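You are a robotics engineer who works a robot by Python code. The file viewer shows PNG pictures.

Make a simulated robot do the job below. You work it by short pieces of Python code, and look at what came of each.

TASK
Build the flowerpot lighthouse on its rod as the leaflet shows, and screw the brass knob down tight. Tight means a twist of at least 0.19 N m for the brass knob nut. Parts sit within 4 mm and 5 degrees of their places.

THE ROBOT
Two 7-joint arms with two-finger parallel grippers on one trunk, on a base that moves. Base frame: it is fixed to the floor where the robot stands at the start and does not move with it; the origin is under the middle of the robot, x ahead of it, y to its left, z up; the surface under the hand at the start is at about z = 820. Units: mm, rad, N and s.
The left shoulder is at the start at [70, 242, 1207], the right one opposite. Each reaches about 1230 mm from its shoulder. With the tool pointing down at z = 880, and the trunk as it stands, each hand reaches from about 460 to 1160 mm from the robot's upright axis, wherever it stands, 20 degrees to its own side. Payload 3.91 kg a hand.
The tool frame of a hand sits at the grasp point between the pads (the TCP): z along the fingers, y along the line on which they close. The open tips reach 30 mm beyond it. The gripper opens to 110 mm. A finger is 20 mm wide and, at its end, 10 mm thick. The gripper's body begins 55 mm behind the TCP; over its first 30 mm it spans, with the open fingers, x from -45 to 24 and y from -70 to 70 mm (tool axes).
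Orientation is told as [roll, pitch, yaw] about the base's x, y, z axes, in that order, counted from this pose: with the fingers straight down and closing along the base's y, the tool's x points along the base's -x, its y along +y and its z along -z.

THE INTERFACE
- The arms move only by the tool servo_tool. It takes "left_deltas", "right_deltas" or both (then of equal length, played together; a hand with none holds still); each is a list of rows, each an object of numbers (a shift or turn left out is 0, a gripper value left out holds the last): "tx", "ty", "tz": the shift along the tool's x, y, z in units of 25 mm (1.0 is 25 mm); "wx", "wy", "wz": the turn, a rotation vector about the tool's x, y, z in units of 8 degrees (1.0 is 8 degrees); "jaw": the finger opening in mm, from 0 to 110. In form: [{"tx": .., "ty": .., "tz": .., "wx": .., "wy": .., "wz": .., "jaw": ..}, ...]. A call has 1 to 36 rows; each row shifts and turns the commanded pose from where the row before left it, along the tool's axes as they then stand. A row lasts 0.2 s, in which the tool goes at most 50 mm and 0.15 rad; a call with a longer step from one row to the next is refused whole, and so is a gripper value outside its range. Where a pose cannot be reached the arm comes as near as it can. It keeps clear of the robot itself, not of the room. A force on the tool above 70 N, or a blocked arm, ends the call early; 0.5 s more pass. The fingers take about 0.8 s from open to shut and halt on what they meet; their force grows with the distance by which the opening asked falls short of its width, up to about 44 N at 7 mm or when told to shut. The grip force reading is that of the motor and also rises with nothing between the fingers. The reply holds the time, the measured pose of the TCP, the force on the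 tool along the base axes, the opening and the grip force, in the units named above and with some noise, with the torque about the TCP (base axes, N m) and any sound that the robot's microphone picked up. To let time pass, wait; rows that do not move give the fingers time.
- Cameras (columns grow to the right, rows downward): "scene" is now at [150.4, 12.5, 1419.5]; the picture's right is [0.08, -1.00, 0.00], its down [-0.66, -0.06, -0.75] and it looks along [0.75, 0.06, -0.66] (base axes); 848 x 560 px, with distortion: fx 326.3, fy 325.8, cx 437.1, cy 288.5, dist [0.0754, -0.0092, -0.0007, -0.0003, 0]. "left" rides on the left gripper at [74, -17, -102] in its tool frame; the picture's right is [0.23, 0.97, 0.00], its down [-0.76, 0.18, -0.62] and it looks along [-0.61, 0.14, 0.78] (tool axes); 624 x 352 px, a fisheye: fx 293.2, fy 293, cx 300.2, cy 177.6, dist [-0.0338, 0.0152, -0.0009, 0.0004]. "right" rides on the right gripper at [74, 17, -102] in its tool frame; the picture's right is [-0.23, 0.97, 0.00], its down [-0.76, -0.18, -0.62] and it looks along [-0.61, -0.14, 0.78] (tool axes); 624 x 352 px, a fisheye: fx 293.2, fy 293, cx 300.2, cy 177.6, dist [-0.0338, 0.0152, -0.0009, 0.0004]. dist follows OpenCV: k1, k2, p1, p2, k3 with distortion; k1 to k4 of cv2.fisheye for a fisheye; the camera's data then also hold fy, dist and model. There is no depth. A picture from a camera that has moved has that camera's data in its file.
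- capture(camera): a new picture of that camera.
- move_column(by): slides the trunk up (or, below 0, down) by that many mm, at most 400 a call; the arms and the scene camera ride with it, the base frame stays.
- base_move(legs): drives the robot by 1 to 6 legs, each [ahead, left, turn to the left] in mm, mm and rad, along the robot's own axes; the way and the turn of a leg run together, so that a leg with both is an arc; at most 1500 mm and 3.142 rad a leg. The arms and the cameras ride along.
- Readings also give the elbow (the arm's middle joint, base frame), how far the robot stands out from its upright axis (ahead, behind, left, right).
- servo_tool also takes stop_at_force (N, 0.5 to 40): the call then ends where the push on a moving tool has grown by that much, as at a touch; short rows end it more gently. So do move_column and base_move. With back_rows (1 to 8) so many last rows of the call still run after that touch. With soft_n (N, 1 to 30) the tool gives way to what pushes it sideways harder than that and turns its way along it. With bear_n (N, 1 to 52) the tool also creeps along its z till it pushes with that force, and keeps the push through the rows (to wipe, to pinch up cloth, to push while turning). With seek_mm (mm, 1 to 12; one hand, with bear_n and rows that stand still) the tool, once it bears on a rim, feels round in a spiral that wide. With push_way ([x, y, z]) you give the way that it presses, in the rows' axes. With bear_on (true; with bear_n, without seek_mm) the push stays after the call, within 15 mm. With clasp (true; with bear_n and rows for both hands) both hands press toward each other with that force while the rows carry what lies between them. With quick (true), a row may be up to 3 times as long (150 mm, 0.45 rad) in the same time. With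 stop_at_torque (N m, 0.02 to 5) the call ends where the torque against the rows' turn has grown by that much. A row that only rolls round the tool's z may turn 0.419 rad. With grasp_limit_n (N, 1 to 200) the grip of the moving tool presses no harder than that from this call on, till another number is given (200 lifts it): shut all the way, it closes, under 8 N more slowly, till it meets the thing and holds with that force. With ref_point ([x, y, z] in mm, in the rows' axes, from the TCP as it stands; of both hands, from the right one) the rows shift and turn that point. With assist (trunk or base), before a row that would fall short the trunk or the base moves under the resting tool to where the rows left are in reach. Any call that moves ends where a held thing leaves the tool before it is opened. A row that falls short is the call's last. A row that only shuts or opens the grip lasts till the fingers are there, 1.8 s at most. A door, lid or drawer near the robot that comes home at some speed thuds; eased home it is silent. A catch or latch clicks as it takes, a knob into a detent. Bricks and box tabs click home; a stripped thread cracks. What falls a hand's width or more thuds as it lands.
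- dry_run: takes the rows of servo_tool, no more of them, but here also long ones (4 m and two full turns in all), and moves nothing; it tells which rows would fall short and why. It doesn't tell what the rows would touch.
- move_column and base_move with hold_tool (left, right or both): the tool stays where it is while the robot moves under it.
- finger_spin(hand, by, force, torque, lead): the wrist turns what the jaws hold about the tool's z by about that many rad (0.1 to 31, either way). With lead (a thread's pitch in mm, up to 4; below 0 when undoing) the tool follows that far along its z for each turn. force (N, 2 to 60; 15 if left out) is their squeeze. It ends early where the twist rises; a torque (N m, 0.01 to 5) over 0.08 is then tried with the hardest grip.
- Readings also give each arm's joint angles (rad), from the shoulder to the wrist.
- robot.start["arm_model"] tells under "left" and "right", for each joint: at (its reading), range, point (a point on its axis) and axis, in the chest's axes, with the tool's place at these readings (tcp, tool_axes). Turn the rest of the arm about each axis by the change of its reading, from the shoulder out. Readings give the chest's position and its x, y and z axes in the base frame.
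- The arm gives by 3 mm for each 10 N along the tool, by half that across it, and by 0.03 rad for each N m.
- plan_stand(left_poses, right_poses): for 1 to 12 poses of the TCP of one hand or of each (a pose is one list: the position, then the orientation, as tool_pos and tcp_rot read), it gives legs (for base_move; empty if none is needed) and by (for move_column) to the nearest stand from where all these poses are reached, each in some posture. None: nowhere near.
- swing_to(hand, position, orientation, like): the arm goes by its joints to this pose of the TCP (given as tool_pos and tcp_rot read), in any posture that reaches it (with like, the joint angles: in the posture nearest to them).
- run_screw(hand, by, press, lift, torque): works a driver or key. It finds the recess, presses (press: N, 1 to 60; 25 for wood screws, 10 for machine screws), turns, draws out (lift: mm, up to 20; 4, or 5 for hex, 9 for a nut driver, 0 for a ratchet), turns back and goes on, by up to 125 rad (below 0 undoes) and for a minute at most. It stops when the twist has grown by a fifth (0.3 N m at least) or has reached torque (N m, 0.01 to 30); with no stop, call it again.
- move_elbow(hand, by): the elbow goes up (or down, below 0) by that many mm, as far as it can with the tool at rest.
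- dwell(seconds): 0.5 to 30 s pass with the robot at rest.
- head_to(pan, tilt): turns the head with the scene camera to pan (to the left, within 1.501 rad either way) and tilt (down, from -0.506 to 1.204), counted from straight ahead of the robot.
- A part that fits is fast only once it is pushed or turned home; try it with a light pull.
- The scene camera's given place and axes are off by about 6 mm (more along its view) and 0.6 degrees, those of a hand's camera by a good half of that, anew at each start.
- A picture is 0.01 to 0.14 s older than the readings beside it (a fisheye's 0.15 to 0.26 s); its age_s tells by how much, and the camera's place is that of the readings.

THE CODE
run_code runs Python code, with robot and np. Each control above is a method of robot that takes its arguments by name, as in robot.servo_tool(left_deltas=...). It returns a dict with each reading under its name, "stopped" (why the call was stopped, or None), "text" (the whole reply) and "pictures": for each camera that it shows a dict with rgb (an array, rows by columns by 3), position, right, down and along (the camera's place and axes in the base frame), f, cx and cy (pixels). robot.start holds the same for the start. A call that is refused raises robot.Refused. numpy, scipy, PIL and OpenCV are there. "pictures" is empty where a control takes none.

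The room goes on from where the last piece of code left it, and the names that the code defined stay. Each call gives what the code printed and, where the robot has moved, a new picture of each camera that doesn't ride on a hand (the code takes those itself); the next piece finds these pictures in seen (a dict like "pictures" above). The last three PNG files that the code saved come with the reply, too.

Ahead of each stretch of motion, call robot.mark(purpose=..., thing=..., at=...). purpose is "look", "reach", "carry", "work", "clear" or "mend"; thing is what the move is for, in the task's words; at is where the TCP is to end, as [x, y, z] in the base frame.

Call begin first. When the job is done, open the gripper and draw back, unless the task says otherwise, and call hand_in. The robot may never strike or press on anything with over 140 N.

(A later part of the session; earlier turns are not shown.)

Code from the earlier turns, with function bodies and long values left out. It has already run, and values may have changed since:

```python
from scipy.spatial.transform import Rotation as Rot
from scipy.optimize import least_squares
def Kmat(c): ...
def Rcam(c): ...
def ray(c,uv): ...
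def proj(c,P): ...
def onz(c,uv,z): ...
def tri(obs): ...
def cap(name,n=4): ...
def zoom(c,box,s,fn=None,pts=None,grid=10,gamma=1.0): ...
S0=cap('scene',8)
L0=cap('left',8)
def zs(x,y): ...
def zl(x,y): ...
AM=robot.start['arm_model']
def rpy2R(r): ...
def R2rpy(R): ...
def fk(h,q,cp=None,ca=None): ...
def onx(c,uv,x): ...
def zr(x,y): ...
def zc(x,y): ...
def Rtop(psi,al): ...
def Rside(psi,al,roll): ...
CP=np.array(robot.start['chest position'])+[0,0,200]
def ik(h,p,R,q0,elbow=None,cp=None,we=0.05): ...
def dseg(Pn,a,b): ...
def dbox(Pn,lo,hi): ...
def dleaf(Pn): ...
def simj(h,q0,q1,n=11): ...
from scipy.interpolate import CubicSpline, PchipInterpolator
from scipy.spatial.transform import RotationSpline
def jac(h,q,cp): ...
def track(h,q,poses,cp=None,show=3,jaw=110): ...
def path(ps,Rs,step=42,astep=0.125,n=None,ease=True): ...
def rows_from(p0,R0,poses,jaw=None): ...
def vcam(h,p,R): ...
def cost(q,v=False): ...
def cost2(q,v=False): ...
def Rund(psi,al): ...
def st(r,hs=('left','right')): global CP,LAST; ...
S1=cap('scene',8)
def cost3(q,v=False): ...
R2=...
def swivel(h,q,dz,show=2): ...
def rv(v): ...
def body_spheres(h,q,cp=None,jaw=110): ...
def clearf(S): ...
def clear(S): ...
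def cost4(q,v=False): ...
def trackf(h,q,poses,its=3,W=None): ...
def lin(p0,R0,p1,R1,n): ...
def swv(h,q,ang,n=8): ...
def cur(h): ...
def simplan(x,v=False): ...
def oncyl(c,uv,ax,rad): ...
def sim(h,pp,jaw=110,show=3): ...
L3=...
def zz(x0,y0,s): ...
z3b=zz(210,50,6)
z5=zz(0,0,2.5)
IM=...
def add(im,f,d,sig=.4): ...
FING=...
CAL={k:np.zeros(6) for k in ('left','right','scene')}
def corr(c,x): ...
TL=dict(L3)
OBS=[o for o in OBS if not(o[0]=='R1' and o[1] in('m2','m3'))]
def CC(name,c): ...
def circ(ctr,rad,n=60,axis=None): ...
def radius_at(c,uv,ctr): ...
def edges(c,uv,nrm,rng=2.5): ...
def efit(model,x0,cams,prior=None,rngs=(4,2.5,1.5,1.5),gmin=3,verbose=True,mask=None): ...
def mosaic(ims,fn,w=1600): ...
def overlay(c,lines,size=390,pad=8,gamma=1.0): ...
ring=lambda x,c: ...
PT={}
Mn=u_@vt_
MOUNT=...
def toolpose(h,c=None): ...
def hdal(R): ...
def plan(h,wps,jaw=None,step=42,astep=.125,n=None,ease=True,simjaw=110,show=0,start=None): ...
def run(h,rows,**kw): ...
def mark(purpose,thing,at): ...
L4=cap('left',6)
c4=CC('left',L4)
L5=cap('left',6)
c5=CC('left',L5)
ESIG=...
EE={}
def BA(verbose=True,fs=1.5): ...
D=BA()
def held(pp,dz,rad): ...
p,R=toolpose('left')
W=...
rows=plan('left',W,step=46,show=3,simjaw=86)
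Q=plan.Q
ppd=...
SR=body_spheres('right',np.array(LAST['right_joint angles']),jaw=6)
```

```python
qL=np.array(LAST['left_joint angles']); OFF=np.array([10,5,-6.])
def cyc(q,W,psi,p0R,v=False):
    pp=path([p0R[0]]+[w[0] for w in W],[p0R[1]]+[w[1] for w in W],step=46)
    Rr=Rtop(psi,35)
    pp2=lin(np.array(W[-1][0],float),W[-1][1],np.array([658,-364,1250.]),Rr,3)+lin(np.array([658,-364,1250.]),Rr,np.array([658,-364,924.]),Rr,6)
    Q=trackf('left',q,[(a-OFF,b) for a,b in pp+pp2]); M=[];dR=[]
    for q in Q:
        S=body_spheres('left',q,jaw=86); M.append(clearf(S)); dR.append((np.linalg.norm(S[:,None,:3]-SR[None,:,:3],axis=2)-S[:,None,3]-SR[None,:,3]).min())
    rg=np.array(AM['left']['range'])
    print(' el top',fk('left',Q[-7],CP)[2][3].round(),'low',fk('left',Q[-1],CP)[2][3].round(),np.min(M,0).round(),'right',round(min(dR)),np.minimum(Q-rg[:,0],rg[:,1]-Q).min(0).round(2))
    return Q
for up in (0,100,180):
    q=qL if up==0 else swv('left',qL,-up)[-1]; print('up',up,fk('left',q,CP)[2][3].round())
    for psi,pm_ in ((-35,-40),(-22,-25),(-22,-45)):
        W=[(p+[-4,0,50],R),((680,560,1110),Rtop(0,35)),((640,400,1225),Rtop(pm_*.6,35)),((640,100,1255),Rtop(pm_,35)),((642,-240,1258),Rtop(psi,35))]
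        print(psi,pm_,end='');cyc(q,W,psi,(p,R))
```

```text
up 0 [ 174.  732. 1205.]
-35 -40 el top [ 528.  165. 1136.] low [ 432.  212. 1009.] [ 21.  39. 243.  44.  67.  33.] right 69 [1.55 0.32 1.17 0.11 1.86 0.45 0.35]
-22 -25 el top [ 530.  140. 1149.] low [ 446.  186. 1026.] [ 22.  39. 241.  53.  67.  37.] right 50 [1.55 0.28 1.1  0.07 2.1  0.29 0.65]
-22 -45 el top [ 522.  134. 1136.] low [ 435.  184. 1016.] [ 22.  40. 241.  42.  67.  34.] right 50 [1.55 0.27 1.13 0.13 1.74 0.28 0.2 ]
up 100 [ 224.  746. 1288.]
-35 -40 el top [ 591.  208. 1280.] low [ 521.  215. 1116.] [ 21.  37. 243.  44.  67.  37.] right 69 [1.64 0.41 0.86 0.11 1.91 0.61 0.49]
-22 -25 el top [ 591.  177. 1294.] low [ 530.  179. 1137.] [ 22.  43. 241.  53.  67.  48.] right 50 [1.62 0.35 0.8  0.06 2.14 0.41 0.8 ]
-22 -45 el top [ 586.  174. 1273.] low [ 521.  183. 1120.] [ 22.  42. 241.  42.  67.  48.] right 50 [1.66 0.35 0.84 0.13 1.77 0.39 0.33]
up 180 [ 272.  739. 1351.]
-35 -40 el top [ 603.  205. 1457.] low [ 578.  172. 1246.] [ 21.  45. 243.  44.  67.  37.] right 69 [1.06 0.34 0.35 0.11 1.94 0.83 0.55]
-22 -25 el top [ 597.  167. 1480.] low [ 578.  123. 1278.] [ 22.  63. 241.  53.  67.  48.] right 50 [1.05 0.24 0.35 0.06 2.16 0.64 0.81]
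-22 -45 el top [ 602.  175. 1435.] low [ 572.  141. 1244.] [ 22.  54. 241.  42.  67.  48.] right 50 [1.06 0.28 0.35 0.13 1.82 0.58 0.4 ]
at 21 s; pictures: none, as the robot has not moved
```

```python
s0=CC('scene',S0);s1=CC('scene',S1);r2c=CC('right',R2)
br,e=tri([(s0,(486,398.3)),(s1,(479.7,442.7)),(r2c,z5(571,160))]); print('BR',br,e, 'BL',onz(s0,(278,383),br[2]),'TL',tri([(s0,(269.5,234)),(CC('left',L0),(98.5,160))]))
assert br[0]>495
STILL=[{},{}]
W=[(p+[-4,0,50],R),((680,560,1110),Rtop(0,35)),((638,400,1225),Rtop(-20,35)),((634,100,1255),Rtop(-33,35)),((636,-245,1256),Rtop(-32,35))]
rows=plan('left',W,step=46,show=0,simjaw=86); held(plan.pp,79,57)
print(fk('left',plan.Q[-1],CP)[2][3])
mark('carry','big red flowerpot',(658,-364,924))
r=run('left',rows+STILL)
L6=cap('left',6);R6=cap('right',6);S6=cap('scene',6)
zoom(L6,(0,0,624,352),2.5,'a.png',grid=20);zoom(R6,(0,0,624,352),2.5,'b.png',grid=20)
```

```text
BR [501.596 -56.755 826.761] [array([-0. , -0.7]), array([-1. ,  0.6]), array([-0.6,  1. ])] BL [505.975 361.387 826.761] TL (array([ 659.781,  362.492, 1080.767]), [array([-0.1,  0.3]), array([-0.2,  0.6])])
left min clear [rod leaf wall shelf table pink] [104.  40. 362.  53.  66. 268.] limit margin [1.54 0.51 1.43 0.07 2.   0.41 0.51]
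held part min clear [ 63.  44. 366.  69.  10. 244.]
[ 520.93   265.571 1115.504]
t 22.2 stopped: stopped in row 4 (left hand): the held thing left the tool; the commanded pose is now the measured one chest [7.3, 3.7, 1408.7]
left p [773.4, 630.3, 954.8] hd 12.3 al 34.9 ytilt -0.23 F [0.0, -0.1, 0.3] T [0.02, 0.06, 0.02] w 60.4 0.1 
   el [170.8, 747.5, 1238.6] q [0.414, 1.251, -0.827, 1.726, 0.225, -0.62, -1.881]
  >> ["left joints allow a turn about the tool's z of: [1.396, -6.283]", 'stops so far: 1']
   cam-derived [771.5 629.6 952.3] [12.17 34.98 -0.34]
at 22 s; pictures: scene, a.png, b.png
```

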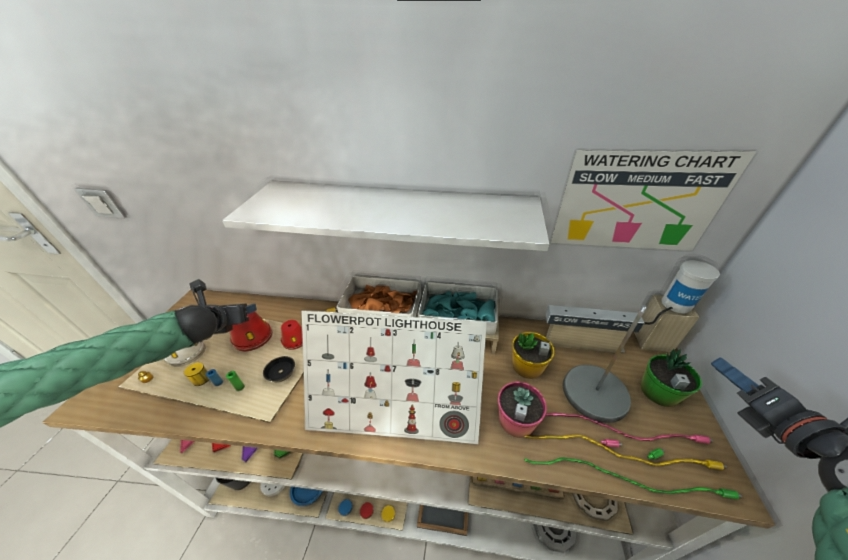

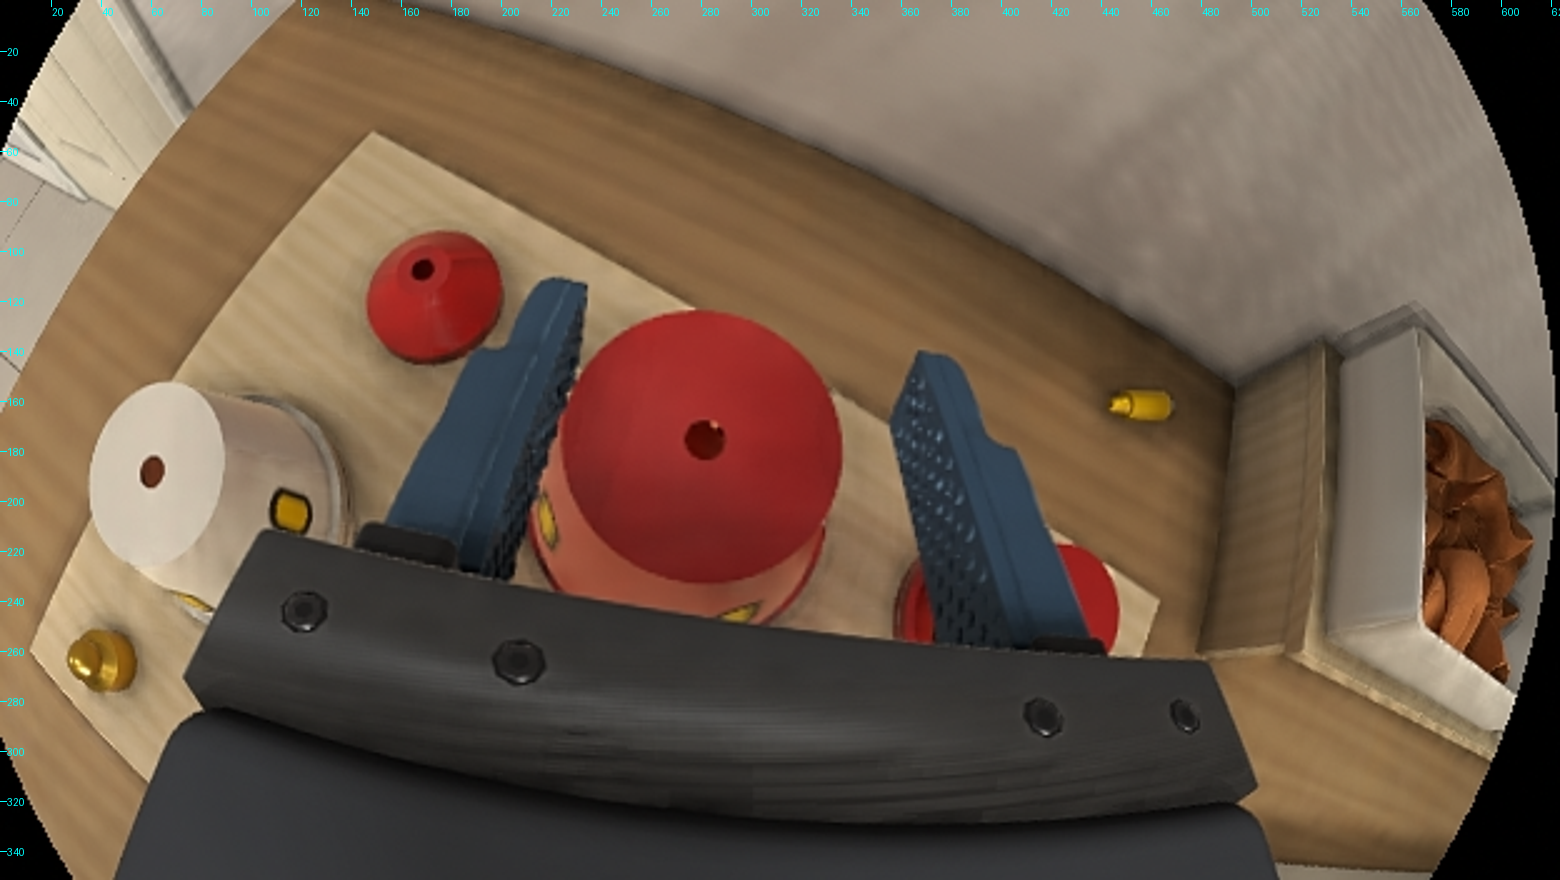

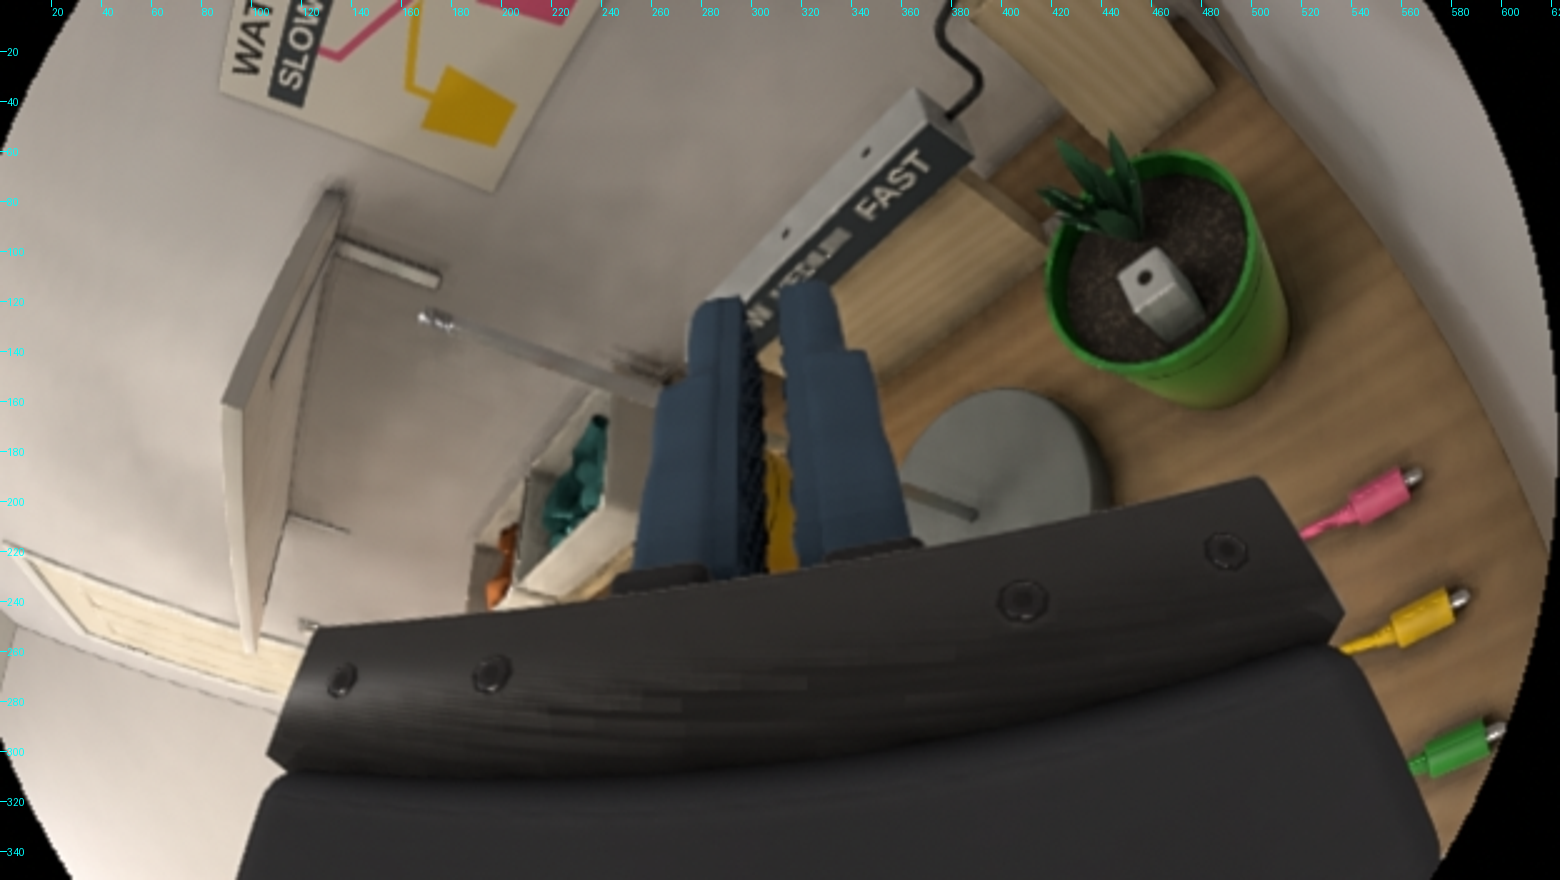

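```python
c6=CC('left',L6);c5=CC('left',L5)
print(LAST['text'][-400:])
for nm,c in (('L5',c5),('L6',c6)):
    print(nm); efit(ring,[779.5,630,919.5,36.1],[c],prior=[30,30,30,.01],rngs=(6,4,2,1.5))
for k,uv in dict(roof=(423,269),white=(153,472),cBL=(374,131),cFL=(31,652),cBR=(1160,601),whiteB=(291,511)).items(): print(k,(proj(c6,D[k])-z5(*uv)).round(1))
mosaic([zoom(S1,(215,300,285,360),8,grid=0),zoom(S6,(215,300,285,360),8,grid=0),zoom(L6,(200,110,345,260),5)],'a.png')
```

```text
283]
trunk travel left (down, up): [-854.0, 86.0]
robot x, y, heading: [0.3, 1.2, -0.002]
stands out: [811.0, 270.0, 839.0, 597.0]
chest position: [7.3, 3.7, 1408.7]
chest axes: [[1.0, 0.0005, -0.0053], [-0.0005, 1.0, -0.0027], [0.0053, 0.0027, 1.0]]
head pan, tilt: [0.084, 0.716]
stops so far: 1
stopped in row 4 (left hand): the held thing left the tool; the commanded pose is now the measured one
L5
  fit [779.63 630.4  918.63  36.1 ] +- [0.05 0.03 0.07 0.01] n 46 med 0.05 px
L6
  fit [779.59 633.01 913.15  36.1 ] +- [0.15 0.13 0.29 0.01] n 43 med 0.53 px
roof [-6.1 -6.2]
white [-19.4  -0.1]
cBL [-5.3 -8.6]
cFL [-14.6   2.1]
cBR [14.1  6. ]
whiteB [-13.6   3.2]
at 22 s; pictures: a.png
```

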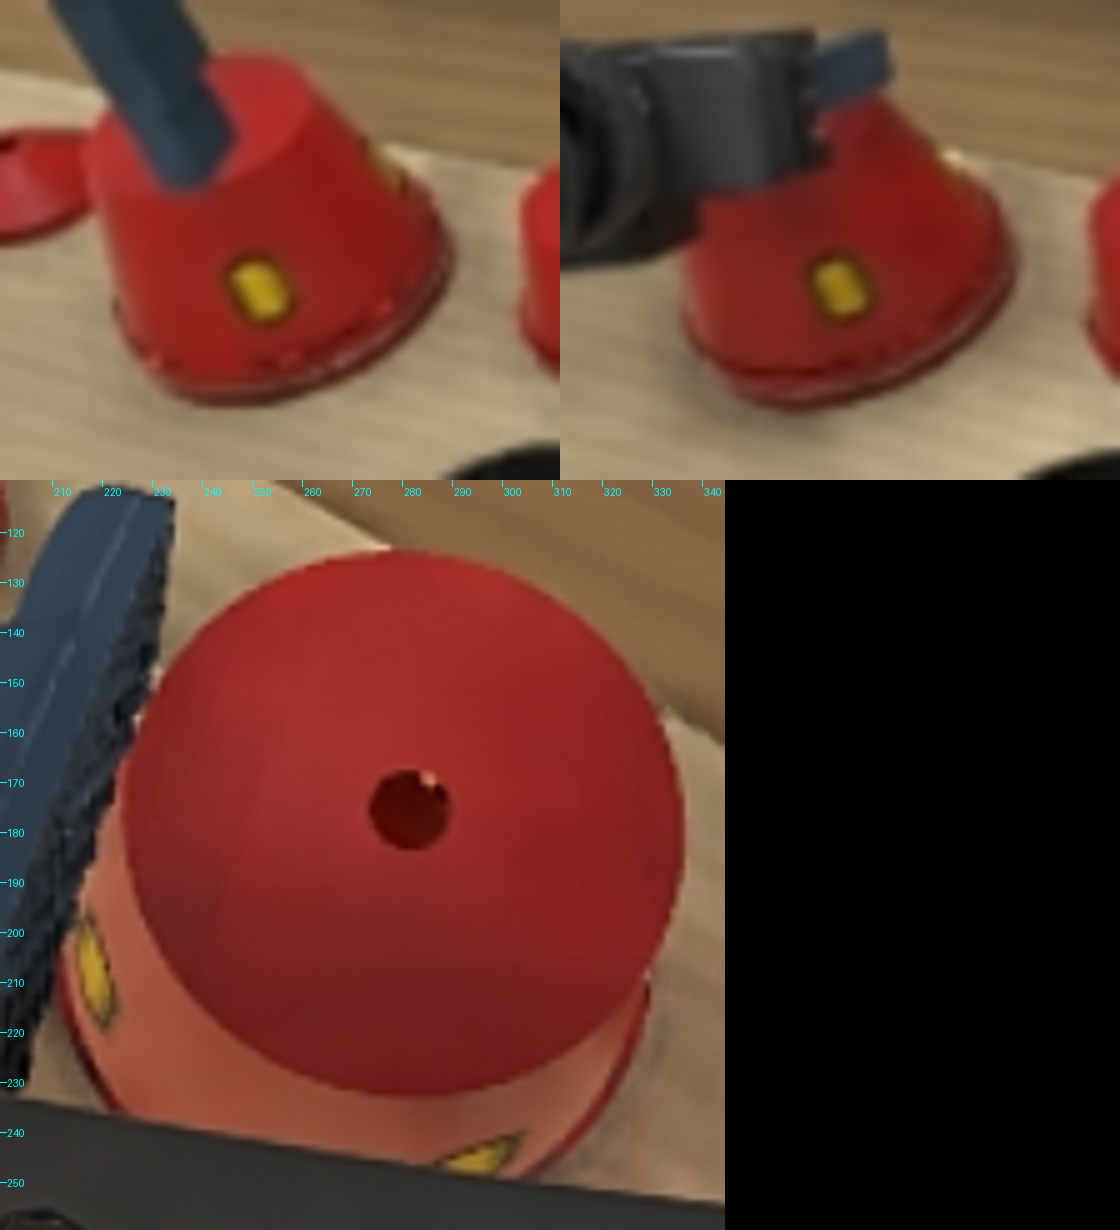

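```python
def pnp(c,obs,sig=(20,20,20,2,2,2)):
    X=np.array([D[k] if isinstance(k,str) else k for k,_ in obs]);U=np.array([u for _,u in obs])
    s=least_squares(lambda x:np.r_[((proj(corr(c,x),X)-U)/.4).ravel(),x/np.array(sig)],np.zeros(6),loss='soft_l1')
    print('pnp',s.x.round(2),'rms',np.sqrt(np.mean((proj(corr(c,s.x),X)-U)**2)).round(2)); return corr(c,s.x)
c6p=pnp(c6,[(k,z5(*uv)) for k,uv in dict(roof=(423,269),white=(153,472),cBL=(374,131),cFL=(31,652),cBR=(1160,601),whiteB=(291,511)).items()])
x=efit(ring,[779.5,630,919.5,36.1],[c6p],prior=[30,30,30,.01],rngs=(8,4,2,1.5))
rw=np.linalg.norm(D['bigA'][:2]-D['big'][:2]);print(rw)
def winaz(c,uv,ax,z=874.1):
    X=onz(c,uv,z); d=X[:2]-ax[:2]; return round(np.degrees(np.arctan2(d[1],d[0]))%360,1),round(np.linalg.norm(d),1)
print('L6',winaz(c6p,(218,207),x),winaz(c6p,(294.5,245.5),x))
print('L3',winaz(corr(L3,CAL['left']+EE['L3']),z3b(129,493),D['big']),'L4',winaz(corr(L4,CAL['left']+EE['L4']),(205.8,200),D['big']),'L5',winaz(c5,(202.5,202),D['big']))
print('S1',winaz(s1,(215+262/8-.5,300+290/8-.5),D['big']),'S6',winaz(CC('scene',S6),(215+(840-560)/8-.5,300+289/8-.5),x))
```

```text
pnp [  4.35  -0.24 -25.34  -0.29   0.09   0.42] rms 0.52
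  fit [781.58 633.11 918.39  36.1 ] +- [0.07 0.05 0.18 0.01] n 52 med 0.10 px
44.8023597954694
L6 (np.float64(127.8), np.float64(45.5)) (np.float64(219.9), np.float64(44.7))
L3 (np.float64(122.6), np.float64(45.1)) L4 (np.float64(121.2), np.float64(44.9)) L5 (np.float64(121.0), np.float64(45.2))
S1 (np.float64(212.7), np.float64(45.6)) S6 (np.float64(217.3), np.float64(45.7))
at 22 s; pictures: none, as the robot has not moved
```

```python
mark('mend','big red flowerpot',(760,628,916))
r=run('left',[{'jaw':110.}],grasp_limit_n=200)
L7=cap('left',6); c7=CC('left',L7)
xb=efit(ring,[781.5,633,918.5,36.1],[c7],prior=[30,30,30,.01],rngs=(8,4,2,1.5))
for k in ('roof','white','cBL','cFL','cBR','small'): print(k,proj(c7,D[k]).round(1))
zoom(c7,(0,0,624,352),2.5,'a.png',pts=np.r_[proj(c7,ring(xb,c7)[0]),proj(c7,np.array([D[k] for k in ('roof','white','cBL','cFL','cBR','small','whiteB')]))],grid=20)
```

```text
t 23.1 stopped: None chest [7.4, 3.5, 1408.3]
left p [771.8, 628.9, 953.7] hd 12.4 al 34.9 ytilt -0.20 F [-0.6, 0.1, -0.7] T [0.03, 0.03, 0.01] w 109.7 0.0 
   el [171.1, 747.1, 1239.4] q [0.412, 1.251, -0.826, 1.728, 0.223, -0.62, -1.878]
  >> ['left_mean force: [-0.12, -0.06, 0.01]', 'right_mean force: [-0.2, -0.17, -0.25]', "left joints allow a turn about the tool's z of: [1.396, -6.283]", 'stops so far: 1']
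   cam-derived [770.9 628.7 952.3] [12.21 35.05 -0.26]
  fit [780.84 633.17 918.56  36.1 ] +- [0.06 0.04 0.14 0.01] n 52 med 0.11 px
roof [162.1  99.7]
white [ 40.7 186.6]
cBL [143.5  42.3]
cFL [ -3.3 261.1]
cBR [476.9 245.2]
small [443.6 253.2]
at 23 s; pictures: scene, a.png
```

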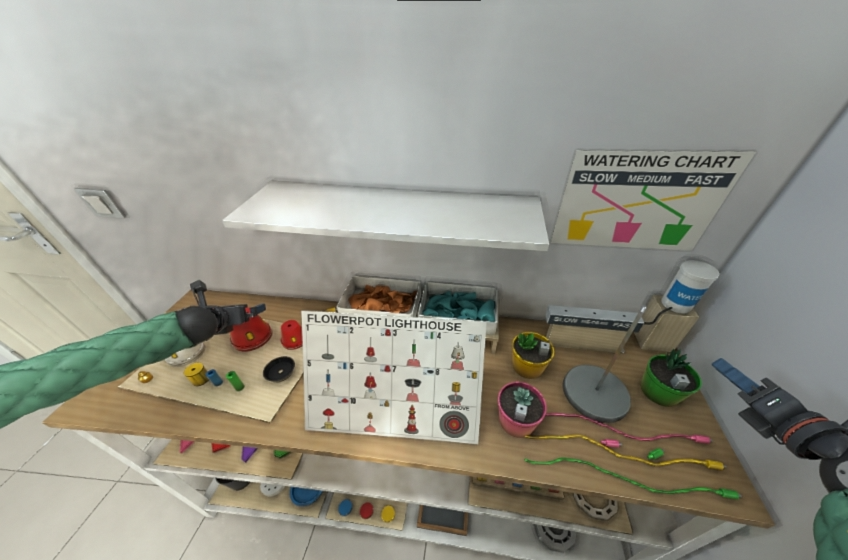

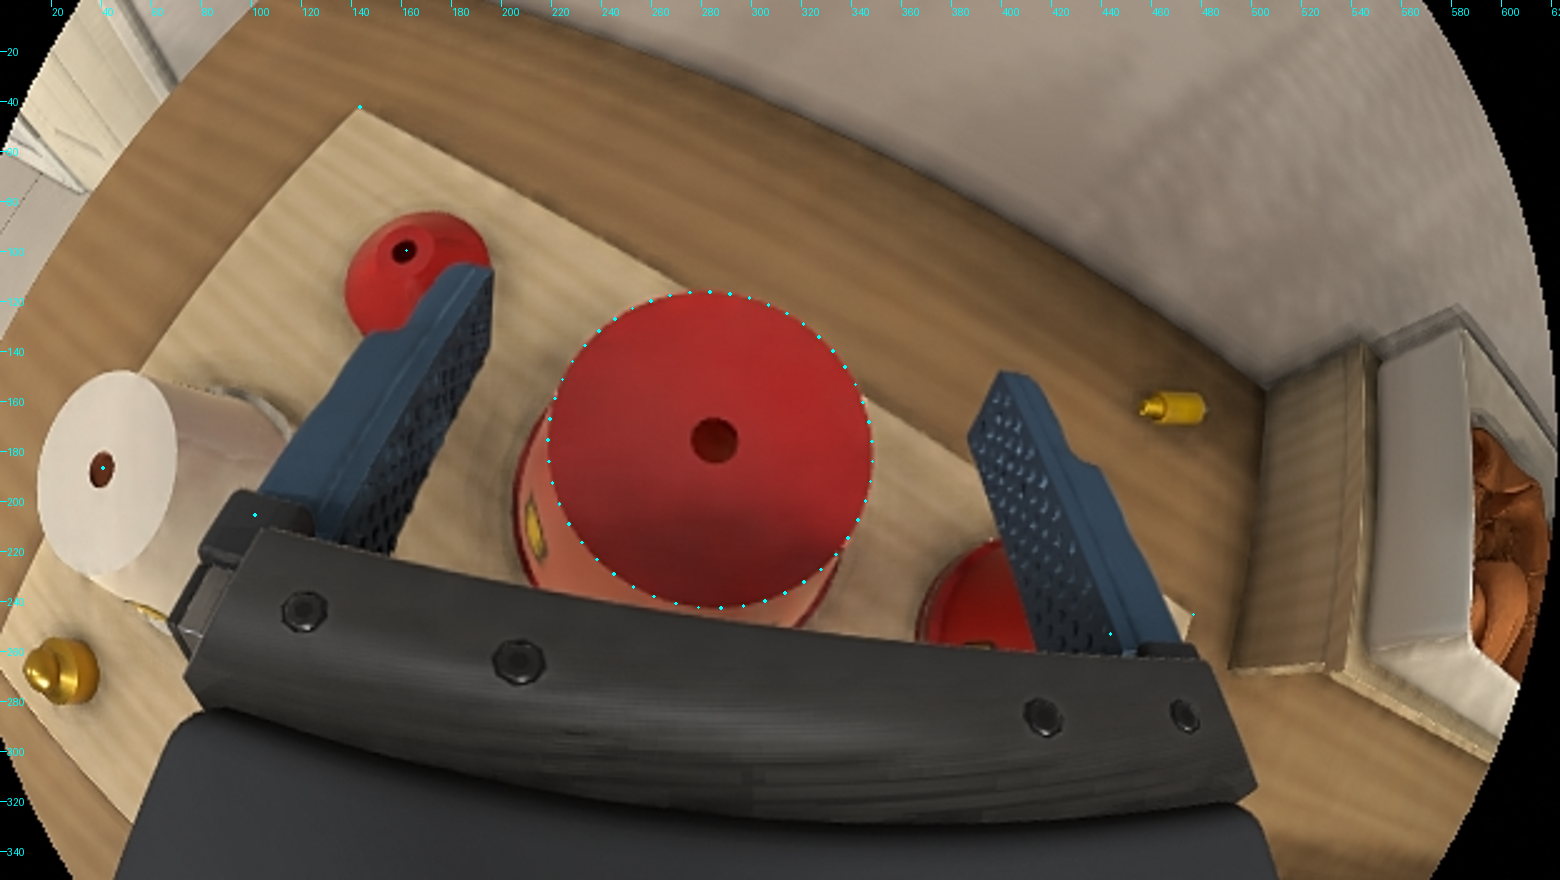

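```python
def corner_tcp(ax,z,R,ahead=2.):
    f=R[:,2].copy(); f[2]=0; f/=np.linalg.norm(f)
    return np.r_[ax[:2],z]+ahead*f-R@np.array([-10,0,30.])
Rg=Rtop(12,25); T=corner_tcp(xb,894,Rg); print(T)
rows=plan('left',[(T,Rg)],step=15,astep=.06)
mark('mend','big red flowerpot',T)
r=run('left',rows+STILL)
L8=cap('left',4); c8=CC('left',L8); x=efit(ring,xb,[c8],prior=[30,30,30,.01],rngs=(8,4,2,1.5))
p,R=toolpose('left',L8); cn=p+R@[-10,0,30.]; d=x[:3]-cn; print('axis from corner: fwd %.1f right %.1f up %.1f'%(d[:2]@R[:2,2]/np.linalg.norm(R[:2,2]),d@R[:,1],d[2]))
```

```text
[760.334 628.81  915.742]
left min clear [rod leaf wall shelf table pink] [842. 160. 892. 148.  69. 630.] limit margin [1.37 1.32 1.75 0.79 2.64 1.4  1.15]
t 25.1 stopped: None chest [6.4, 3.8, 1408.0]
left p [761.9, 626.5, 918.1] hd 12.3 al 24.6 ytilt 0.07 F [0.3, -0.1, 0.1] T [-0.02, -0.04, 0.02] w 109.7 0.1 
   el [147.0, 731.0, 1187.7] q [0.213, 1.169, -0.667, 1.691, -0.223, -0.555, -1.588]
  >> ['left_mean force: [0.15, 0.31, 0.12]', 'right_mean force: [0.13, 0.06, -0.13]', "left joints allow a turn about the tool's z of: [1.745, -5.411]", 'stops so far: 1']
   cam-derived [761.4 627.6 916.1] [12.16 24.61 -0.  ]
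  fit [782.15 632.03 919.37  36.1 ] +- [0.07 0.04 0.09 0.01] n 52 med 0.12 px
axis from corner: fwd -1.8 right 0.0 up 24.9
at 25 s; pictures: scene
```

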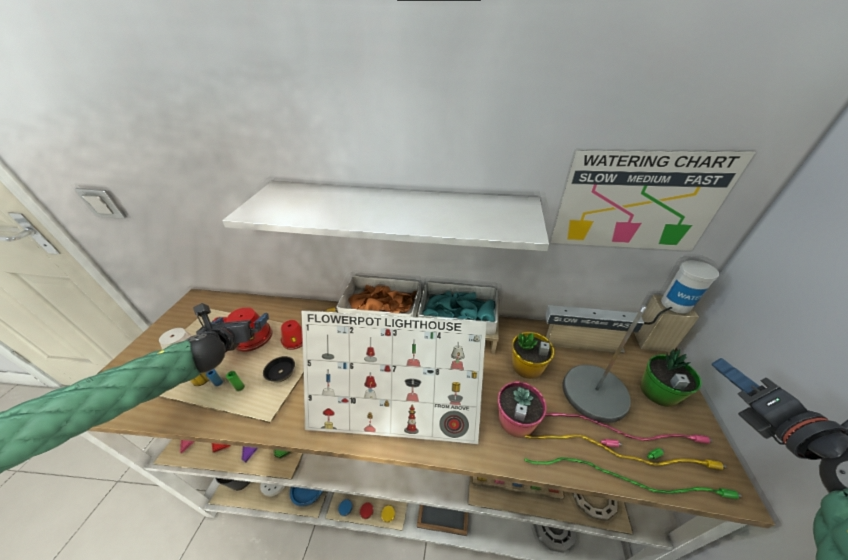

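```python
r=run('left',[{'jaw':0.}])
L9=cap('left',4); c9=CC('left',L9)
def ringT(x,c):
    return [circ(x[:3],x[3],60,rv(np.radians([x[4],x[5],0])))]
def inhand(c,x):
    p,R=toolpose('left',c); ax=rv(np.radians([x[4],x[5],0]))[:,2] if len(x)>4 else np.array([0,0,1.])
    print('   in tool:',(R.T@(x[:3]-p)).round(2),'axis',(R.T@ax).round(3))
x=efit(ringT,[*xb,0,0],[c9],prior=[30,30,30,.01,10,10],rngs=(8,4,2,1.5)); inhand(L9,x)
p,R=toolpose('left')
def shift(R,d,n=1,w=None):
    w=np.ones(n) if w is None else np.array(w,float); v=R.T@np.array(d,float)/25
    return [dict(tx=float(v[0]*k),ty=float(v[1]*k),tz=float(v[2]*k)) for k in w/w.sum()]
mark('carry','big red flowerpot',(640,-352,940))
r=run('left',shift(R,[0,0,10],w=[1,2,3,3,1])+STILL+[{}])
L10=cap('left',4); c10=CC('left',L10)
x=efit(ringT,[*(x[:3]+[0,0,10]),36.1,0,0],[c10],prior=[30,30,30,.01,10,10],rngs=(12,8,4,2,1.5)); inhand(L10,x)
mosaic([zoom(c9,(160,0,460,260),2.6),zoom(c10,(160,0,460,260),2.6,pts=proj(c10,ringT(x,c10)[0]))],'a.png')
```

```text
t 26.3 stopped: None chest [6.3, 3.9, 1408.1]
left p [761.9, 626.9, 918.6] hd 12.1 al 24.7 ytilt 0.22 F [-0.2, 1.2, 0.6] T [0.06, -0.04, -0.02] w 81.3 44.1 
   el [149.1, 733.3, 1187.8] q [0.215, 1.171, -0.668, 1.691, -0.216, -0.553, -1.59]
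  >> ['left_mean force: [-0.23, 0.41, 0.31]', 'right_mean force: [-0.07, -0.39, 0.12]', "left joints allow a turn about the tool's z of: [1.745, -5.411]", 'stops so far: 1']
   cam-derived [762.5 627.7 915.9] [12.17 24.87  0.18]
  fit [782.02 631.23 918.59  36.1    0.02  -0.11] +- [0.07 0.04 0.12 0.01 0.15 0.15] n 66 med 0.06 px
   in tool: [10.83  0.71 16.87] axis [ 0.906  0.003 -0.422]
t 28.0 stopped: None chest [6.8, 4.1, 1408.0]
left p [762.8, 629.1, 926.4] hd 12.2 al 25.0 ytilt 0.27 F [0.4, 0.3, -2.7] T [-0.02, 0.05, -0.02] w 81.3 43.9 
   el [147.3, 736.1, 1194.7] q [0.222, 1.185, -0.674, 1.705, -0.195, -0.56, -1.597]
  >> ['left_mean force: [0.07, -0.03, -3.29]', 'right_mean force: [-0.1, 0.24, -0.04]', "left joints allow a turn about the tool's z of: [1.745, -5.411]", 'stops so far: 1']
   cam-derived [761.5 627.6 924.6] [12.21 24.97  0.17]
  fit [780.93 631.17 927.37  36.1    0.07  -0.05] +- [0.07 0.04 0.12 0.01 0.15 0.15] n 66 med 0.07 px
   in tool: [10.81  0.68 16.77] axis [ 0.906  0.004 -0.423]
at 28 s; pictures: scene, a.png
```

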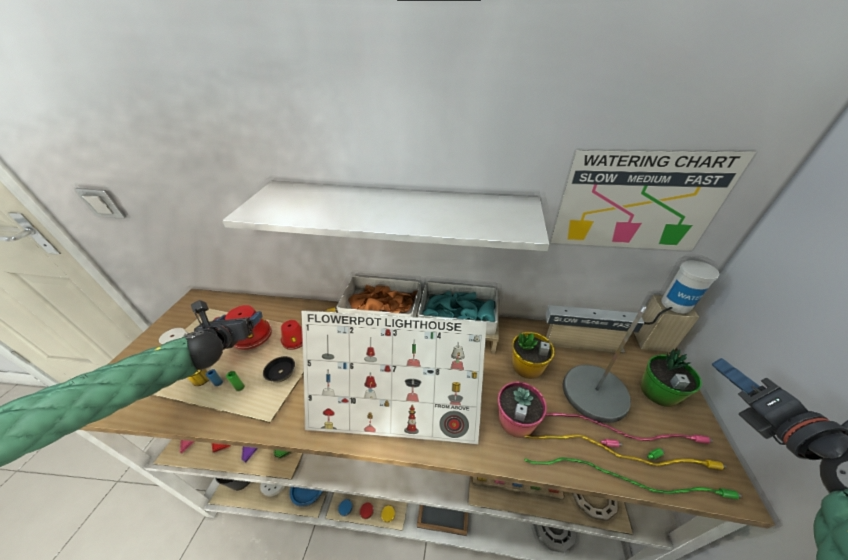

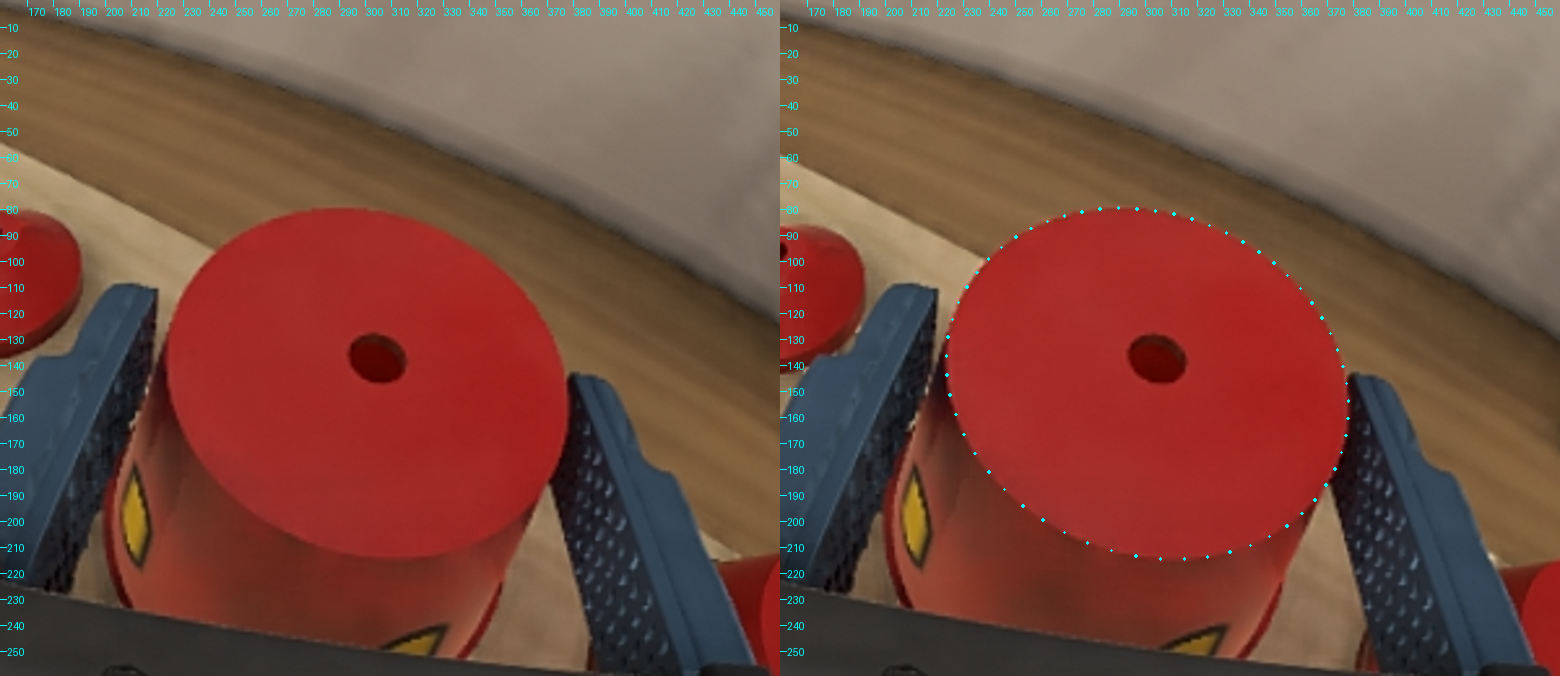

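```python
def path(ps,Rs,step=42,astep=0.125,n=None,ease=True):
    ps=np.array(ps,float); Rr=Rot.from_matrix(np.array(Rs))
    seg=np.array([max(np.linalg.norm(ps[i+1]-ps[i])/step,(Rr[i].inv()*Rr[i+1]).magnitude()/astep,1e-3) for i in range(len(ps)-1)])
    t=np.r_[0,np.cumsum(seg)]; cs=PchipInterpolator(t,ps); rs=RotationSpline(t,Rr)
    tt=np.linspace(0,t[-1],600); PP=cs(tt); RR=rs(tt)
    ds=np.maximum(np.linalg.norm(np.diff(PP,axis=0),axis=1)/step,(RR[:-1].inv()*RR[1:]).magnitude()/astep)+1e-9
    s=np.r_[0,np.cumsum(ds)]; k=(3 if ease is True else int(ease))+1
    W=lambda n:np.minimum(1,np.minimum(np.arange(1,n+1),np.arange(n,0,-1))/k)
    if n is None:
        n=1
        while W(n).sum()<s[-1]: n+=1
    w=W(n); u=np.cumsum(w)/w.sum()*s[-1]; ti=np.interp(u,s,tt)
    return [(cs(x),rs(x).as_matrix()) for x in ti]
def held(pp,off,dz,rad):
    S=[]
    for p,R in pp:
        c=circ(p+R@np.array(off)-[0,0,dz],rad,16); S.append(clearf(np.c_[c,np.zeros(16)]))
    print('held part min clear',np.min(S,0).round())
HB=np.array([10.81,0.68,16.77])
p,R=toolpose('left')
W=[(p+[-10,-3,55],R),((670,560,1120),Rtop(-3,25)),((640,410,1222),Rtop(-28,25)),((640,150,1245),Rtop(-42,25)),((628,-240,1258),Rtop(-35,25))]
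rows=plan('left',W,step=40,ease=4,show=3,simjaw=82); held(plan.pp,HB,96,57); print(len(rows)); print(robot.dry_run(left_deltas=rows[:36])['text'])
Rr=Rtop(-35,25);Tr=np.r_[D['tip'][:2],0]-Rr@HB
ppd=lin(np.array(W[-1][0],float),Rr,Tr+[0,0,1258],Rr,3)+lin(Tr+[0,0,1258],Rr,Tr+[0,0,938],Rr,6)
SR=body_spheres('right',np.array(LAST['right_joint angles']),jaw=6)
for q in trackf('left',plan.Q[-1],[(a-OFF,b) for a,b in ppd]):
    S=body_spheres('left',q,jaw=86); print(fk('left',q,CP)[2][3].round(),q.round(2),clearf(S).round(),(np.linalg.norm(S[:,None,:3]-SR[None,:,:3],axis=2)-S[:,None,3]-SR[None,:,3]).min().round())
```

```text
0 [761. 628. 933.] [ 143.  737. 1201.] [ 0.22  1.2  -0.67  1.72 -0.19 -0.57 -1.6 ] [844. 160. 893. 176.  84. 630.]
3 [ 744.  621. 1001.] [ 131.  759. 1259.] [ 0.23  1.31 -0.67  1.85 -0.09 -0.62 -1.61] [852. 154. 898. 123. 153. 630.]
6 [ 683.  579. 1094.] [ 100.  783. 1386.] [ 0.16  1.56 -0.64  2.08 -0.09 -0.54 -1.49] [857. 133. 902. 108. 246. 622.]
9 [ 651.  501. 1177.] [  89.  781. 1470.] [ 0.15  1.71 -0.58  2.22 -0.03 -0.34 -1.53] [800. 101. 902.  69. 329. 589.]
12 [ 640.  394. 1225.] [ 124.  775. 1491.] [-0.23  1.75 -0.1   2.31  0.23 -0.24 -1.8 ] [696. 116. 901.  48. 376. 516.]
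15 [ 640.  276. 1238.] [ 219.  753. 1507.] [-0.82  1.87  0.52  2.37  0.17 -0.31 -1.7 ] [582. 130. 885.  42. 389. 431.]
18 [ 640.  157. 1245.] [ 337.  697. 1528.] [-1.07  2.1   0.79  2.4   0.09 -0.5  -1.51] [467. 138. 767.  41. 396. 358.]
21 [ 639.   38. 1250.] [ 451.  599. 1548.] [-1.17  2.37  0.94  2.39  0.12 -0.74 -1.39] [352. 143. 648.  43. 402. 311.]
24 [ 635.  -81. 1255.] [ 534.  471. 1561.] [-1.22  2.65  1.05  2.32  0.22 -0.95 -1.3 ] [240. 147. 528.  47. 407. 303.]
27 [ 630. -192. 1258.] [ 576.  345. 1563.] [-1.25  2.89  1.13  2.2   0.34 -1.1  -1.25] [145. 171. 416.  53. 409. 306.]
30 [ 628. -240. 1258.] [ 584.  294. 1561.] [-1.26  2.98  1.16  2.13  0.38 -1.14 -1.24] [113. 188. 368.  60. 410. 309.]
left min clear [rod leaf wall shelf table pink] [113. 100. 368.  41.  84. 302.] limit margin [-0.11 -0.42  1.4   0.11  2.48  0.87  1.18]
held part min clear [ 55.  35. 361.  72.  13. 231.]
31
every row is in reach
[ 587.  255. 1559.] [-1.26  3.05  1.18  2.06  0.41 -1.13 -1.25] [ 94. 207. 327.  77. 410. 312.] 182.0
[ 588.  220. 1554.] [-1.27  3.12  1.2   1.99  0.44 -1.13 -1.26] [ 86. 228. 289. 103. 409. 315.] 156.0
[ 587.  186. 1548.] [-1.28  3.18  1.21  1.91  0.46 -1.11 -1.27] [ 91. 252. 251. 123. 408. 318.] 135.0
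[ 595.  177. 1511.] [-1.35  3.2   1.16  1.89  0.38 -1.12 -1.23] [ 48. 219. 251. 121. 355. 266.] 100.0
[ 600.  168. 1473.] [-1.42  3.22  1.11  1.86  0.3  -1.13 -1.2 ] [ 35. 193. 251. 129. 301. 214.] 75.0
[ 602.  159. 1433.] [-1.49  3.24  1.06  1.82  0.22 -1.13 -1.17] [ 35. 157. 251. 120. 248. 162.] 68.0
[ 601.  151. 1394.] [-1.56  3.25  1.01  1.77  0.15 -1.13 -1.14] [ 35. 121. 251. 100. 195. 112.] 78.0
[ 597.  143. 1354.] [-1.63  3.27  0.96  1.71  0.08 -1.12 -1.11] [ 35.  87. 251.  85. 141.  64.] 102.0
[ 589.  135. 1314.] [-1.71  3.29  0.92  1.64  0.01 -1.1  -1.08] [ 35.  64. 251.  74.  88.  23.] 133.0
at 28 s; pictures: scene
```

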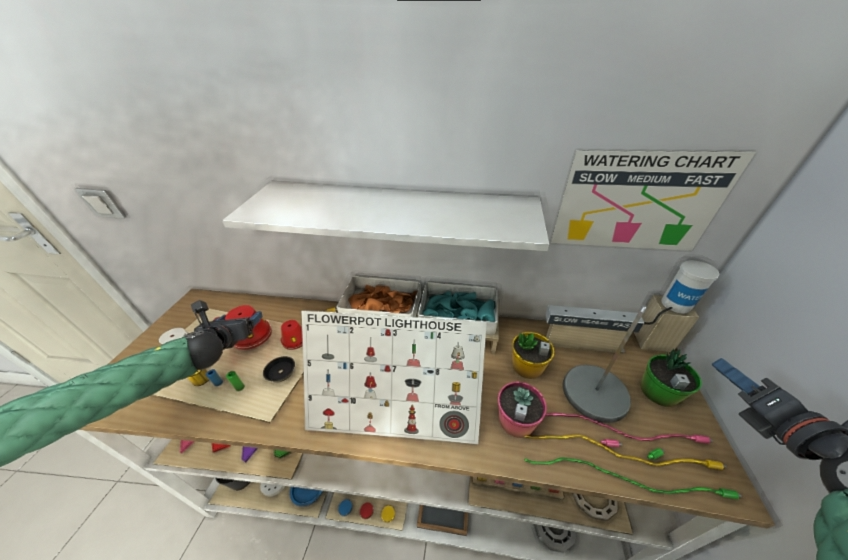

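```python
qL=np.array(LAST['left_joint angles'])
def cyc(q,W,tail,p0R,jaw=86):
    pp=path([p0R[0]]+[w[0] for w in W],[p0R[1]]+[w[1] for w in W],step=40)
    Q=trackf('left',q,[(a-OFF,b) for a,b in pp+tail]); M=[];dR=[]
    for q in Q:
        S=body_spheres('left',q,jaw=jaw); M.append(clearf(S)); dR.append((np.linalg.norm(S[:,None,:3]-SR[None,:,:3],axis=2)-S[:,None,3]-SR[None,:,3]).min())
    rg=np.array(AM['left']['range'])
    print(' el top',fk('left',Q[len(pp)+2],CP)[2][3].round(),'low',fk('left',Q[-1],CP)[2][3].round(),np.min(M,0).round(),'right',round(min(dR)),np.minimum(Q-rg[:,0],rg[:,1]-Q).min(0).round(2),'q2max %.2f q6min %.2f'%(Q[:,1].max(),np.abs(Q[:,5]).min()))
    return Q
for up in (0,-100):
    q=qL if up==0 else swv('left',qL,-up)[-1]; print('up',up,fk('left',q,CP)[2][3].round())
    for h1,h2,h3,x2 in ((10,0,-25,645),(12,12,-20,650),(5,-10,-30,645),(20,25,-10,650),(0,-20,-35,640)):
        W=[(p+[-10,-3,55],R),((680,555,1120),Rtop(h1,25)),((x2,410,1222),Rtop(h2,25)),((x2,150,1240),Rtop(h3,25)),((628,-240,1258),Rtop(-35,25))]
        print(h1,h2,h3,end='');cyc(q,W,ppd,(p,R))
```

```text
up 0 [ 144.  735. 1196.]
10 0 -25 el top [ 507.  178. 1100.] low [401. 230. 983.] [ 35.  42. 251.  45.  67.  23.] right 68 [1.36 0.35 1.19 0.05 2.44 0.55 0.66] q2max 1.55 q6min 0.58
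12 12 -20 el top [ 510.  180. 1104.] low [405. 231. 986.] [ 35.  42. 251.  42.  70.  23.] right 68 [1.36 0.35 1.18 0.04 2.51 0.55 0.69] q2max 1.51 q6min 0.58
5 -10 -30 el top [ 500.  173. 1091.] low [393. 228. 976.] [ 35.  44. 251.  43.  62.  23.] right 68 [1.35 0.34 1.21 0.07 2.33 0.55 0.59] q2max 1.61 q6min 0.58
20 25 -10 el top [ 514.  182. 1109.] low [409. 232. 989.] [ 35.  41. 251.  43.  73.  23.] right 68 [1.37 0.35 1.17 0.04 2.6  0.42 0.72] q2max 1.45 q6min 0.58
0 -20 -35 el top [ 479.  158. 1067.] low [369. 220. 960.] [ 35.  50. 251.  45.  51.  23.] right 68 [1.28 0.31 1.28 0.08 2.15 0.54 0.45] q2max 1.67 q6min 0.45
up -100 [ 107.  694. 1111.]
10 0 -25 el top [ 485.  162. 1074.] low [376. 223. 964.] [ 35.  48. 251.  45.  54.  23.] right 68 [0.89 0.32 1.26 0.05 2.43 0.54 0.57] q2max 1.41 q6min 0.56
12 12 -20 el top [ 484.  162. 1073.] low [375. 222. 964.] [ 35.  48. 251.  42.  53.  23.] right 68 [0.93 0.31 1.26 0.04 2.51 0.54 0.58] q2max 1.32 q6min 0.56
5 -10 -30 el top [ 564.  159. 1606.] low [ 587.   98. 1359.] [ 35.  78. 251.  43.  87.  23.] right 68 [-0.47 -0.8   1.46  0.07  2.38  0.9   0.99] q2max 3.36 q6min 0.56
20 25 -10 el top [ 482.  160. 1071.] low [373. 222. 962.] [ 35.  49. 251.  43.  52.  23.] right 68 [1.01 0.31 1.27 0.04 2.58 0.4  0.6 ] q2max 1.22 q6min 0.56
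0 -20 -35 el top [ 585.  183. 1557.] low [ 590.  130. 1321.] [ 35.  66. 251.  45.  87.  23.] right 68 [-0.54 -0.73  1.37  0.08  2.36  0.88  0.84] q2max 3.30 q6min 0.47
at 28 s; pictures: none, as the robot has not moved
```

```python
W=[(p+[-10,-3,55],R),((680,555,1120),Rtop(12,25)),((648,410,1222),Rtop(6,25)),((646,150,1236),Rtop(-32,25)),((630,-245,1258),Rtop(-33,25))]
rows=plan('left',W,step=40,ease=4,show=4,simjaw=82); held(plan.pp,HB,96,57); print(len(rows)); t=robot.dry_run(left_deltas=rows)['text']; print(t)
assert 'every row' in t and len(rows)<=34 and plan.Q[:,1].max()<1.65
mark('carry','big red flowerpot',(645,-356,938))
r=run('left',rows+STILL)
L11=cap('left',6);R11=cap('right',6);S11=cap('scene',6)
zoom(L11,(0,0,624,352),2.5,'a.png',grid=20);zoom(R11,(0,0,624,352),2.5,'b.png',grid=20)
```

```text
0 [760. 628. 933.] [ 143.  737. 1201.] [ 0.22  1.2  -0.67  1.72 -0.19 -0.57 -1.6 ] [844. 160. 893. 176.  84. 630.]
4 [ 727.  609. 1035.] [ 124.  768. 1289.] [ 0.22  1.37 -0.66  1.93 -0.06 -0.67 -1.59] [855. 138. 899. 103. 187. 623.]
8 [ 668.  524. 1154.] [ 109.  781. 1368.] [ 0.25  1.52 -0.61  2.25  0.09 -0.9  -1.6 ] [789. 103. 902.  79. 306. 579.]
12 [ 648.  389. 1224.] [ 153.  764. 1287.] [ 0.4   1.34 -0.57  2.43  0.26 -1.1  -1.89] [674. 115. 899.  59. 376. 505.]
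16 [ 647.  230. 1233.] [ 238.  713. 1202.] [ 0.59  1.1  -0.71  2.45  0.44 -1.   -2.24] [533. 122. 838.  46. 326. 393.]
20 [ 644.   72. 1240.] [ 354.  614. 1137.] [ 0.75  0.81 -0.87  2.4   0.52 -1.07 -2.43] [381. 132. 681.  39. 227. 313.]
24 [ 639.  -87. 1249.] [ 452.  447. 1088.] [ 0.84  0.44 -1.01  2.31  0.31 -1.31 -2.36] [231. 102. 522.  45. 172. 297.]
28 [ 631. -221. 1257.] [ 495.  297. 1081.] [ 0.89  0.16 -1.12  2.15  0.14 -1.46 -2.29] [122.  46. 386.  54. 165. 263.]
30 [ 630. -245. 1258.] [ 499.  273. 1083.] [ 0.9   0.12 -1.13  2.12  0.12 -1.47 -2.29] [109.  44. 363.  61. 167. 249.]
left min clear [rod leaf wall shelf table pink] [109.  44. 363.  39.  84. 249.] limit margin [1.36 0.52 1.43 0.06 2.33 0.54 0.57]
held part min clear [ 51.  39. 357.  73.  13. 223.]
31
every row is in reach
t 35.4 stopped: None chest [8.0, -2.9, 1407.2]
left p [627.1, -244.5, 1255.0] hd -33.2 al 25.1 ytilt -0.41 F [0.4, -1.5, -3.6] T [0.07, 0.07, -0.02] w 81.0 43.5 
   el [505.6, 281.1, 1082.9] q [0.899, 0.136, -1.145, 2.14, 0.117, -1.473, -2.278]
  >> ['left_mean force: [-0.16, 0.15, -3.14]', 'right_mean force: [0.26, 0.04, 0.06]', "left joints allow a turn about the tool's z of: [2.443, -1.222]", 'stops so far: 1']
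   cam-derived [ 624.7 -246.1 1253.3] [-33.42  24.97  -0.43]
at 35 s; pictures: scene, a.png, b.png
```

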